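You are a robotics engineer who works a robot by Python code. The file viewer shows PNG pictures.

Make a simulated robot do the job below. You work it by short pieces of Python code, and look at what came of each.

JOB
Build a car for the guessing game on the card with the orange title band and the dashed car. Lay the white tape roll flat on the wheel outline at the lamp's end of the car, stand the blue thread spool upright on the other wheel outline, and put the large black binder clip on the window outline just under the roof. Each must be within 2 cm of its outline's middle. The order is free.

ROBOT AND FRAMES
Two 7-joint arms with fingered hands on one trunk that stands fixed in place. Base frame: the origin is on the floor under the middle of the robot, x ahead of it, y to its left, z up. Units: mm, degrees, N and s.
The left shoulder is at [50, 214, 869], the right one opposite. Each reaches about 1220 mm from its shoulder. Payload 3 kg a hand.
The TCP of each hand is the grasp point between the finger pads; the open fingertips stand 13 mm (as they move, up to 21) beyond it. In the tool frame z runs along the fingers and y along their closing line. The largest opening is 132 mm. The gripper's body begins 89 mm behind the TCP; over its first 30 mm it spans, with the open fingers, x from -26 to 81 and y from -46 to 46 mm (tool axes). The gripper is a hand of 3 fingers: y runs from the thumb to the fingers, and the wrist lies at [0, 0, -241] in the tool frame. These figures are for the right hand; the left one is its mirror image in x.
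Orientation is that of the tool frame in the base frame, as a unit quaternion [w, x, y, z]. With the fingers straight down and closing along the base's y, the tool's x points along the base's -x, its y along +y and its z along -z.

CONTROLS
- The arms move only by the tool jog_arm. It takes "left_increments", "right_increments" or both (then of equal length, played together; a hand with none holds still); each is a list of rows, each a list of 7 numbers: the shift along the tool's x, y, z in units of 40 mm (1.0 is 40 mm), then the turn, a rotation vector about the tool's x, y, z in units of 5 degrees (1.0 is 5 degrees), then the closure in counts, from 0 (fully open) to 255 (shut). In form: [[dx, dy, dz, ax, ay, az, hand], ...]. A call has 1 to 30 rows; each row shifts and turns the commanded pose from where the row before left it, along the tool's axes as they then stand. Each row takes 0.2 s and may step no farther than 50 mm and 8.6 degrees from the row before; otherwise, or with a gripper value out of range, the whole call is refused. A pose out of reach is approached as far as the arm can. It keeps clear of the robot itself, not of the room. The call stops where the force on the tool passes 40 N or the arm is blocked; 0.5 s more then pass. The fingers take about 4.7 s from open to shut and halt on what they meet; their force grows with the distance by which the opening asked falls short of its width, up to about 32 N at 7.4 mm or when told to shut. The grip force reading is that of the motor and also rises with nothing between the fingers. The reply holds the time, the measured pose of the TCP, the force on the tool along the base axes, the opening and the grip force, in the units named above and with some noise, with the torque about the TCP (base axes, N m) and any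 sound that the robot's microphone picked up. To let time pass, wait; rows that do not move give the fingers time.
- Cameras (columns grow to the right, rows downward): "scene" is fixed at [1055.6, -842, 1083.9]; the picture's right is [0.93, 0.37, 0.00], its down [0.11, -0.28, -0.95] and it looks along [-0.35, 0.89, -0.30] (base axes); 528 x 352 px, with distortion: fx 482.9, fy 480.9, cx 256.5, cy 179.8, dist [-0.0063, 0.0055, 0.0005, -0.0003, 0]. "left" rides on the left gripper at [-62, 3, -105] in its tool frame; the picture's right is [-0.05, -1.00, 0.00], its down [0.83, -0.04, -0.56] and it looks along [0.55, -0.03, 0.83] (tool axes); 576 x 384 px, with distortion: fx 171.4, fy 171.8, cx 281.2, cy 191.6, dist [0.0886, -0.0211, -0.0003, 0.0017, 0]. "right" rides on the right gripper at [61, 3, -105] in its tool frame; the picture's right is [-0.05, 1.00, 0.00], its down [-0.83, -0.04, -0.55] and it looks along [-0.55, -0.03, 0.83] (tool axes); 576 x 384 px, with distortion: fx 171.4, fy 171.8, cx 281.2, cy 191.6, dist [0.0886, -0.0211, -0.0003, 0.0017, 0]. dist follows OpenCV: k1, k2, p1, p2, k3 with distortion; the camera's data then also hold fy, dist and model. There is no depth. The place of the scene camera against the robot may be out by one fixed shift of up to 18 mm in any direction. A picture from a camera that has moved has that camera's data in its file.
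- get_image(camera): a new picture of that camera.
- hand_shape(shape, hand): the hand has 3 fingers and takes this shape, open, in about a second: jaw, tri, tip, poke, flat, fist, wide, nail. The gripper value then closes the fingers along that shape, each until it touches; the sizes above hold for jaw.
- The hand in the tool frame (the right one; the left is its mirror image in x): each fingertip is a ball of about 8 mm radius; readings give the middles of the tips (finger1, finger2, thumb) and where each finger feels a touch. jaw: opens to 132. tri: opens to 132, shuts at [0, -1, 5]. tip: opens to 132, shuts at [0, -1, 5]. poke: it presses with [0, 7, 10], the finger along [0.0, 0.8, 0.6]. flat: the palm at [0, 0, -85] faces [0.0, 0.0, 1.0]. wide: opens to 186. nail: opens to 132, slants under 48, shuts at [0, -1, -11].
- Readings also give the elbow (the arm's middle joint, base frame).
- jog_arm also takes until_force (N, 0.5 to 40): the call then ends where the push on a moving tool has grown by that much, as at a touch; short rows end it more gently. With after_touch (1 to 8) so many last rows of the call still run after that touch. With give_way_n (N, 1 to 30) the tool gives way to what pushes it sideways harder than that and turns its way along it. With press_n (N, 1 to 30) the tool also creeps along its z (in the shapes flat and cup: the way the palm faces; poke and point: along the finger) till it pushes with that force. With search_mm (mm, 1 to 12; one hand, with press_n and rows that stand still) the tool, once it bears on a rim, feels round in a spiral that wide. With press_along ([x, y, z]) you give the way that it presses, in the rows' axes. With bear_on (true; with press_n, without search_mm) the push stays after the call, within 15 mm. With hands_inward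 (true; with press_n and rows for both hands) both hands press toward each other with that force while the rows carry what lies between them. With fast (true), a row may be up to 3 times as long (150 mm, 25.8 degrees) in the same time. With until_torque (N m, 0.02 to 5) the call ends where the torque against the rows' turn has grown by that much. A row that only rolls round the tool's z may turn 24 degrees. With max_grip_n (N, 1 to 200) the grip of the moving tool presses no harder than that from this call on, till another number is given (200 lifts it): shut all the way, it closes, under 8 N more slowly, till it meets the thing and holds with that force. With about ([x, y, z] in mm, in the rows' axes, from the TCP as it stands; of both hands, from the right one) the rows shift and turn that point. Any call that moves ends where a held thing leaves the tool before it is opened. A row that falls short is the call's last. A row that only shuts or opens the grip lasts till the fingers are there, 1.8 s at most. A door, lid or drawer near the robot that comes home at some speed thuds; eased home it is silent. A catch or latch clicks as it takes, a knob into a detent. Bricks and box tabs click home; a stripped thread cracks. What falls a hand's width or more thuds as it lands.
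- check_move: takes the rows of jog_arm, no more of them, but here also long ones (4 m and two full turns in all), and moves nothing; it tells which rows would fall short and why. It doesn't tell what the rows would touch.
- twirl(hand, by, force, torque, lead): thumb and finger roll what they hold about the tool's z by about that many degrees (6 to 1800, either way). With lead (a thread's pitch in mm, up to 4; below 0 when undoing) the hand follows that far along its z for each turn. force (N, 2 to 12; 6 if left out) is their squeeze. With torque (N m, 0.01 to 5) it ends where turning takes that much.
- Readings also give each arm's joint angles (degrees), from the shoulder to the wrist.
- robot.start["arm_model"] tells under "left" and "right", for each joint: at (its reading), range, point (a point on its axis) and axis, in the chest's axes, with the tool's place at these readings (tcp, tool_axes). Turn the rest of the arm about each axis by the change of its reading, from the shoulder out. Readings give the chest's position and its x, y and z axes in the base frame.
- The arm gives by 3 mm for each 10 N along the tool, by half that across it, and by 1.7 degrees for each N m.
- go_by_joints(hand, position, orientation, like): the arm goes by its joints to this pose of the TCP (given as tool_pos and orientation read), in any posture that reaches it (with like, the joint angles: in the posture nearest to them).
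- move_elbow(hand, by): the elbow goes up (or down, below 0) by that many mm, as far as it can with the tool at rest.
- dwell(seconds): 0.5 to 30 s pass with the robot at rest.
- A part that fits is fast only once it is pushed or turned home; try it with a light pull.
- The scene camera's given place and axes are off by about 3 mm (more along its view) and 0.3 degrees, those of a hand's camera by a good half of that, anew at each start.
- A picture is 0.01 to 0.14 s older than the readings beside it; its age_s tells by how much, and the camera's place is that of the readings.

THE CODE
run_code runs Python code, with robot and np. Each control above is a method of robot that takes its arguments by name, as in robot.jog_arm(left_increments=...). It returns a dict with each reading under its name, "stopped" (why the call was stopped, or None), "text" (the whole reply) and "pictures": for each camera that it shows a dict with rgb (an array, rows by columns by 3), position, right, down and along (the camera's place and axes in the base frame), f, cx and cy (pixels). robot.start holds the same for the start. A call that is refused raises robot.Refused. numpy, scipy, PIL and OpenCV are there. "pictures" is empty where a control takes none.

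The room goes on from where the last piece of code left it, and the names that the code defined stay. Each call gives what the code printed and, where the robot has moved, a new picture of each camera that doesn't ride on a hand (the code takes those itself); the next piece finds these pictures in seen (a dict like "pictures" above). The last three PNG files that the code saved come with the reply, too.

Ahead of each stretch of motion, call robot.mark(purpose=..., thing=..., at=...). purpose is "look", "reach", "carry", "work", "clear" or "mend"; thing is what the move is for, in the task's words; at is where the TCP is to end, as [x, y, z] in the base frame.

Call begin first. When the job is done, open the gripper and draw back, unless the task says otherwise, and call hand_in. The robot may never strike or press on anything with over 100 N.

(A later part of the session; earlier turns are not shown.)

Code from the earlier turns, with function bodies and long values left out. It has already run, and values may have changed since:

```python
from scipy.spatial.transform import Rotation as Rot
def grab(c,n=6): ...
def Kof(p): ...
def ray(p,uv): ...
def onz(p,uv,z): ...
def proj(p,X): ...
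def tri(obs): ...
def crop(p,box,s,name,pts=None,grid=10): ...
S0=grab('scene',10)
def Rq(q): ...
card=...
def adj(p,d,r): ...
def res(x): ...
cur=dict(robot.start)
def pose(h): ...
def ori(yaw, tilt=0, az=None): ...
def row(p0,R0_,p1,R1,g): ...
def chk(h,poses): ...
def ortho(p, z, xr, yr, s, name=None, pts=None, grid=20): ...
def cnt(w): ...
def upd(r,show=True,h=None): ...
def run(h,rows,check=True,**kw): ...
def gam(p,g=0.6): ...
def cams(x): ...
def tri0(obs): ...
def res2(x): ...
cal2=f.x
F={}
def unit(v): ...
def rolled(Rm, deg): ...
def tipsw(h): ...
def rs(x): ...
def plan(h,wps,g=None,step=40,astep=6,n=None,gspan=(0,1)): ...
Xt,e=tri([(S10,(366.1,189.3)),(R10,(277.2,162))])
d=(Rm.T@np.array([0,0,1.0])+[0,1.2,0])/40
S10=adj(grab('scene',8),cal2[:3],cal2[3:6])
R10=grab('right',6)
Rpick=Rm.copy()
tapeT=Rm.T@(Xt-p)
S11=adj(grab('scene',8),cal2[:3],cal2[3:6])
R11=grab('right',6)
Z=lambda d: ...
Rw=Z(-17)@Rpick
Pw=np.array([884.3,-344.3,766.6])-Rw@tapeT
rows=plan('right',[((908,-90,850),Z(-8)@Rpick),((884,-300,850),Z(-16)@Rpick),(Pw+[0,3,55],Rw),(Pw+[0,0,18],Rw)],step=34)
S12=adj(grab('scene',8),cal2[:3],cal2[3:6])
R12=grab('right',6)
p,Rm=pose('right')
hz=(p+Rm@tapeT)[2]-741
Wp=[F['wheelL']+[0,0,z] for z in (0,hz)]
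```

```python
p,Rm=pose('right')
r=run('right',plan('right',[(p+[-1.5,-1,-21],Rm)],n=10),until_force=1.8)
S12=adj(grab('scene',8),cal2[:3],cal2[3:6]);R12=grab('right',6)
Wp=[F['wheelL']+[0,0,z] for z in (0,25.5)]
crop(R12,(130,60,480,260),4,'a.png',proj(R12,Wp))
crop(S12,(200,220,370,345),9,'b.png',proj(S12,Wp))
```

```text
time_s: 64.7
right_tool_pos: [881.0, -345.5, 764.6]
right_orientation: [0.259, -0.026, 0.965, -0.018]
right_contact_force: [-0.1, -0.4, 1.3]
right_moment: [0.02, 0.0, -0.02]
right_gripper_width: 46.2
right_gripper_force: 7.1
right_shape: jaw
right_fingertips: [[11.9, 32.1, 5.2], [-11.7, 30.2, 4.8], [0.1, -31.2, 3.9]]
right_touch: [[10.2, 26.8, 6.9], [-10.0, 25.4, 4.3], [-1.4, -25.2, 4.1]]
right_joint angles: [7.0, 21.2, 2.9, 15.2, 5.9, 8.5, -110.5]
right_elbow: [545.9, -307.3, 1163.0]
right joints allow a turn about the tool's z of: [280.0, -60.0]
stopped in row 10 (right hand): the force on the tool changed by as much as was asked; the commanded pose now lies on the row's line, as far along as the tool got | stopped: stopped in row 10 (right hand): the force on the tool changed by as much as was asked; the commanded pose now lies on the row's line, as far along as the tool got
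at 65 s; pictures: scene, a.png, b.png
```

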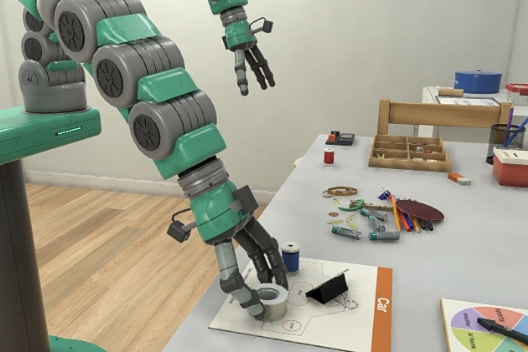

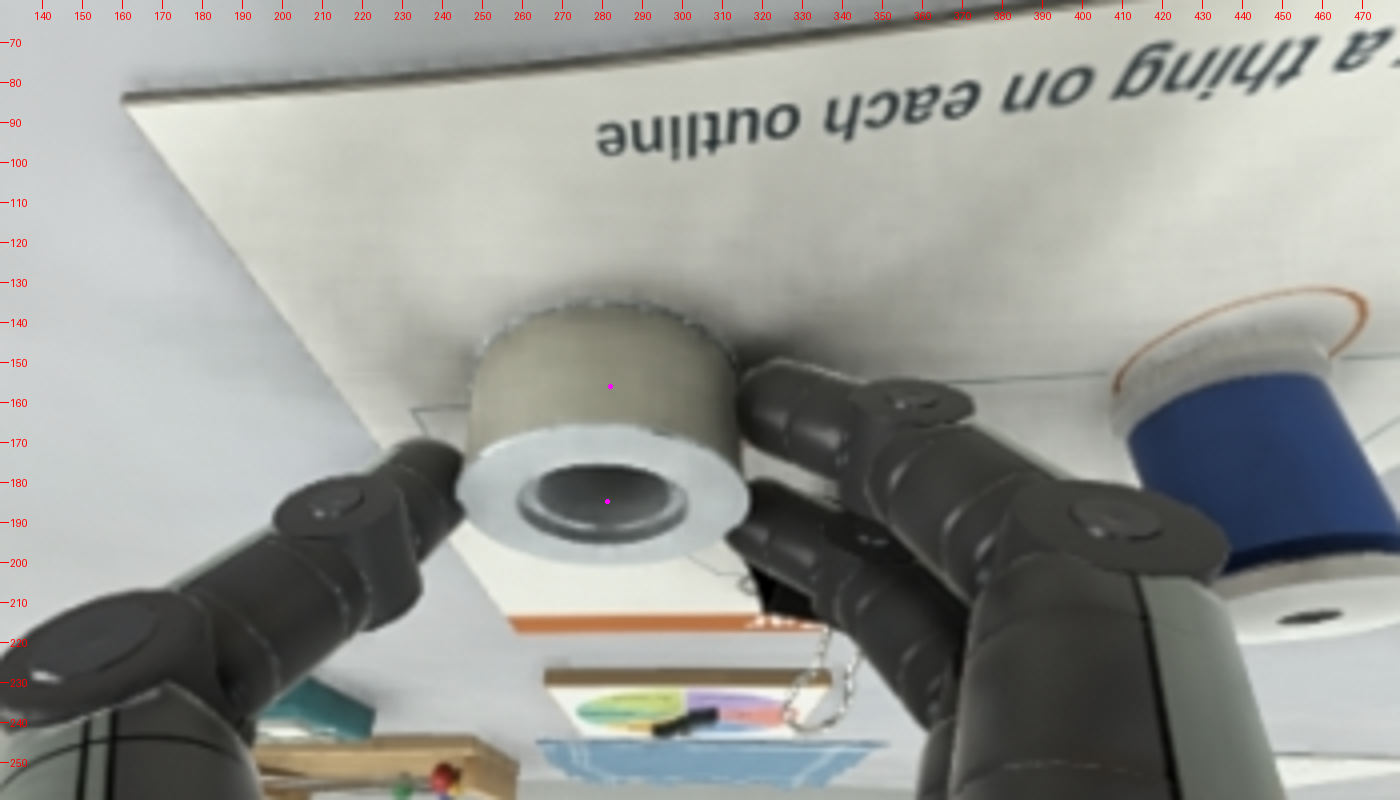

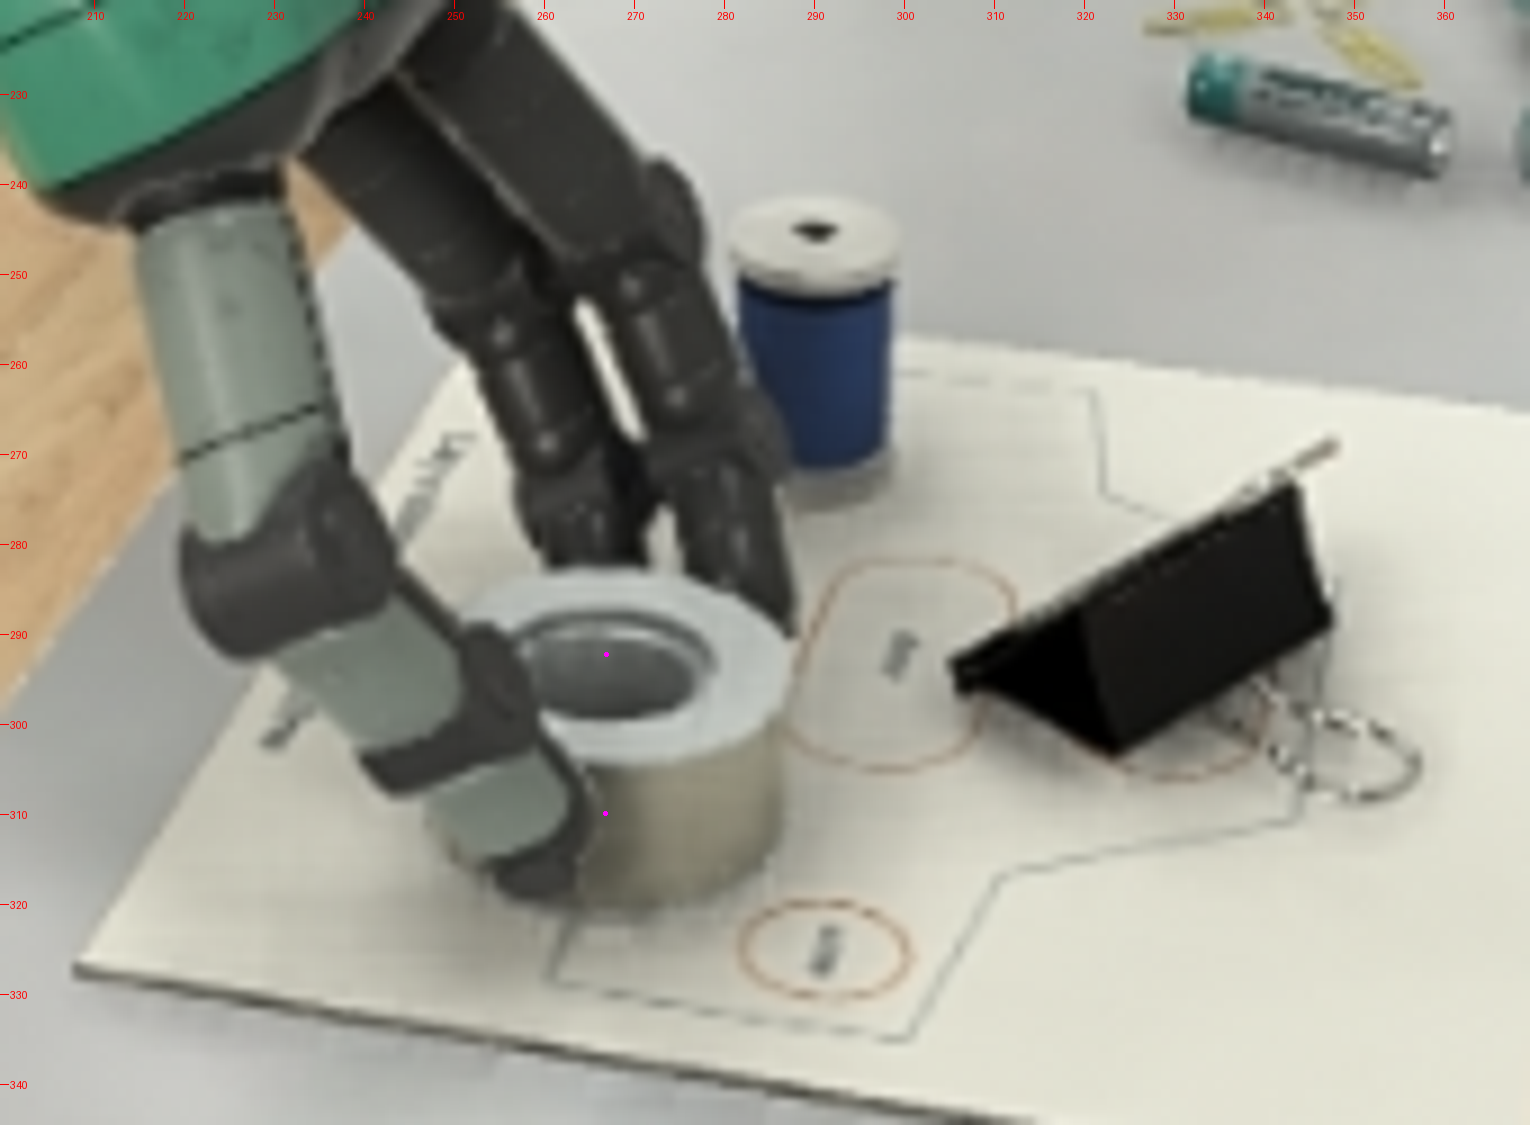

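```python
p,Rm=pose('right');end=np.array([775.,-365.,925.])
robot.mark(purpose='clear',thing='white tape roll',at=[float(v) for v in end])
r=run('right',[[0,0,0,0,0,0,164],[0,0,0,0,0,0,154],[0,0,0,0,0,0,146],[0,0,-.04,0,0,0,138],[0,0,-.04,0,0,0,128]])
if cur['right_gripper_width']>60 and not r['stopped']:
    p,Rm=pose('right')
    r=run('right',plan('right',[(p-Rm[:,2]*35,Rm),(p-Rm[:,2]*70,Rm),(end,Rm)],0,n=13,gspan=(0.3,1)))
S13=adj(grab('scene',10),cal2[:3],cal2[3:6]);R13=grab('right',8)
crop(S13,(190,120,528,352),5,'a.png',grid=20)
crop(R13,(210,90,400,210),8,'b.png',proj(R13,[F[k] for k in card]))
crop(S0,(190,120,528,352),5,'c.png',grid=20)
```

```text
time_s: 66.6
right_tool_pos: [881.4, -345.8, 765.5]
right_orientation: [0.259, -0.026, 0.965, -0.019]
right_contact_force: [0.9, -0.1, 1.1]
right_moment: [0.01, -0.04, -0.03]
right_gripper_width: 65.1
right_gripper_force: 0.0
right_shape: jaw
right_fingertips: [[11.8, 40.4, 6.7], [-11.6, 40.1, 4.7], [-0.3, -42.1, 4.1]]
right_joint angles: [7.1, 21.1, 2.9, 15.3, 5.8, 8.5, -110.4]
right_elbow: [544.0, -304.2, 1168.3]
right joints allow a turn about the tool's z of: [280.0, -60.0] | stopped: None
time_s: 69.7
right_tool_pos: [772.8, -364.0, 925.9]
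right_orientation: [0.261, -0.025, 0.965, -0.019]
right_contact_force: [0.5, 0.6, 0.8]
right_moment: [0.01, -0.01, 0.03]
right_gripper_width: 130.3
right_gripper_force: 0.1
right_shape: jaw
right_fingertips: [[11.9, 73.5, 5.0], [-12.3, 74.0, 5.2], [0.3, -74.8, 3.6]]
right_joint angles: [10.4, 12.1, 3.8, 21.4, 1.6, 9.4, -110.7]
right_elbow: [429.5, -318.6, 1316.1]
right joints allow a turn about the tool's z of: [300.0, -80.0] | stopped: None
at 70 s; pictures: scene, a.png, b.png, c.png
```

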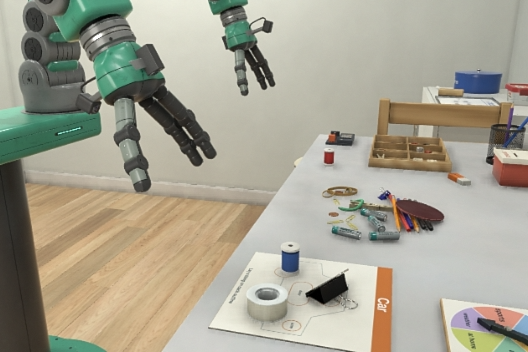

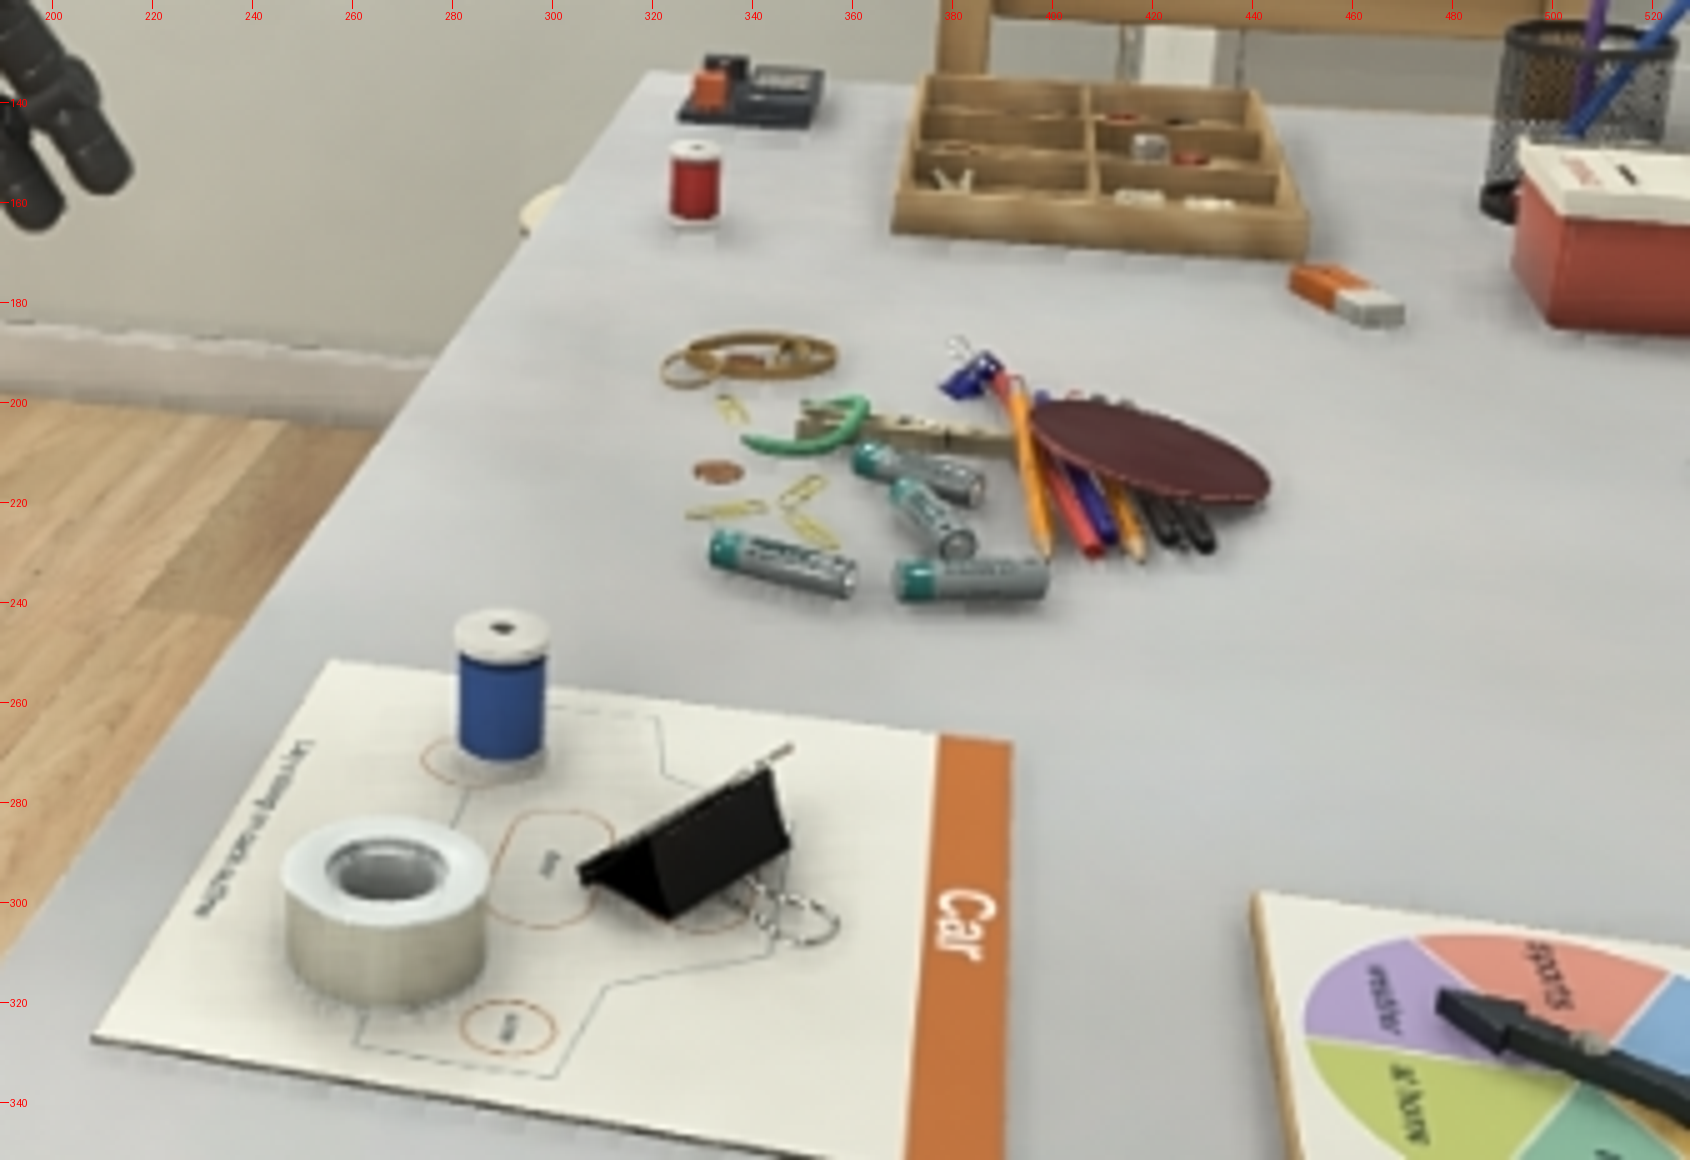

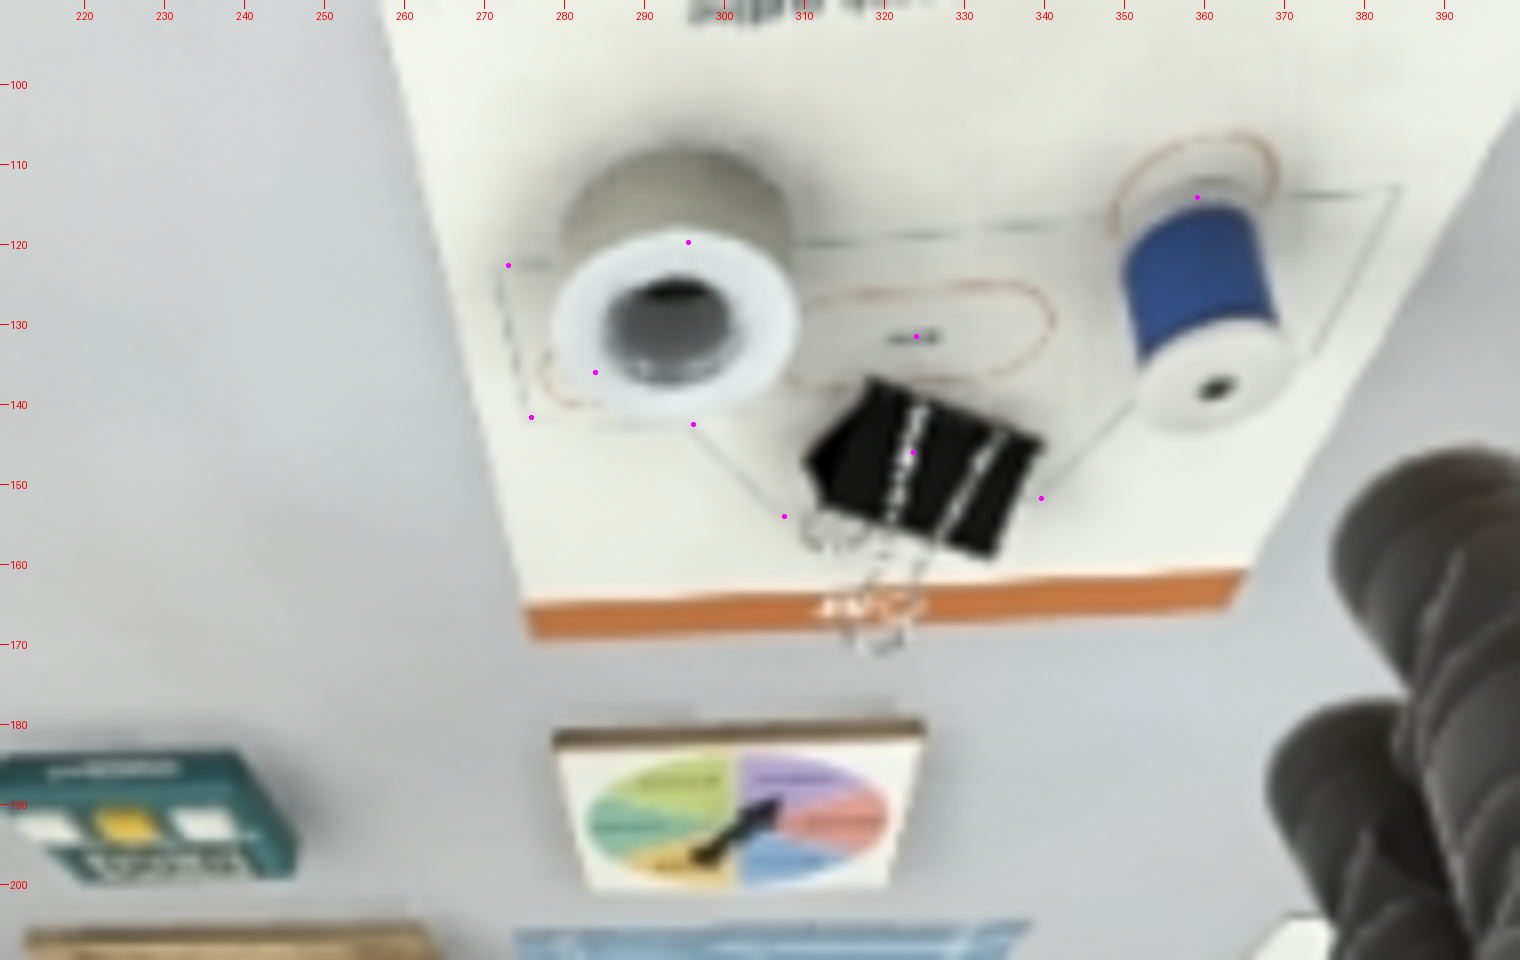

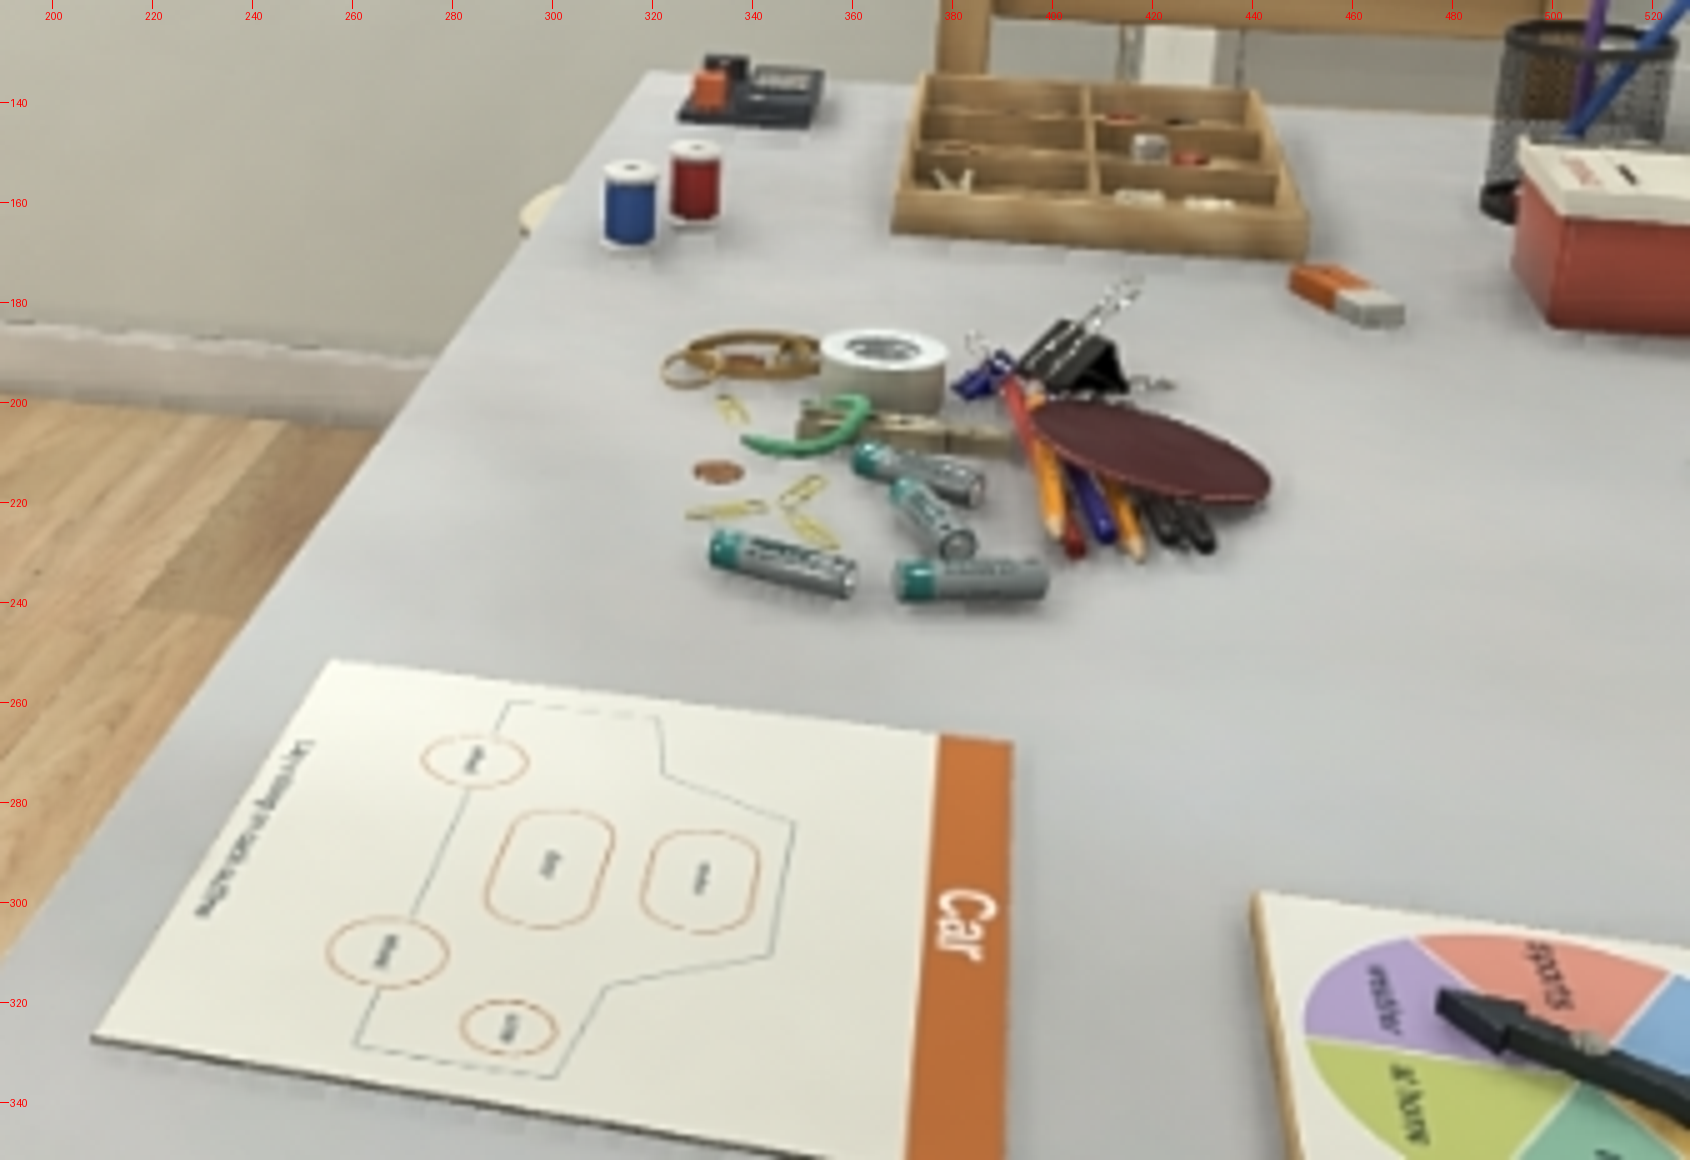

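```python
tp_,e1=tri([(S13,(266.5,293)),(R13,(293.8,131))]);sp_,e2=tri([(S13,(290,245)),(R13,(361.6,138))])
mN=tri([(S13,(305,294.5)),(R13,(318,136.5))])[0];sF=tri([(S13,(343.5,273)),(R13,(333.8,159.5))])[0];hl=onz(S13,(356,307),742)
for n,X_,k in [('tape',tp_,'wheelL'),('spool',sp_,'wheelO'),('clip body',(mN+sF)/2,'window'),('clip with handles',(onz(S13,(323,303.5),744)+onz(S13,(347.3,289),744))/2,'window')]:
    print(n,X_.round(1),round(np.linalg.norm((X_-F[k])[:2]),1))
```

```text
tape [ 884.5 -347.6  766.7] 3.0
spool [ 881.2 -240.8  784.7] 7.5
clip body [ 941.8 -279.2  754.8] 9.0
clip with handles [ 959.1 -285.8  744. ] 9.6
at 70 s; pictures: none, as the robot has not moved
```

Request:
hand_in()

```text
Handed in.
```

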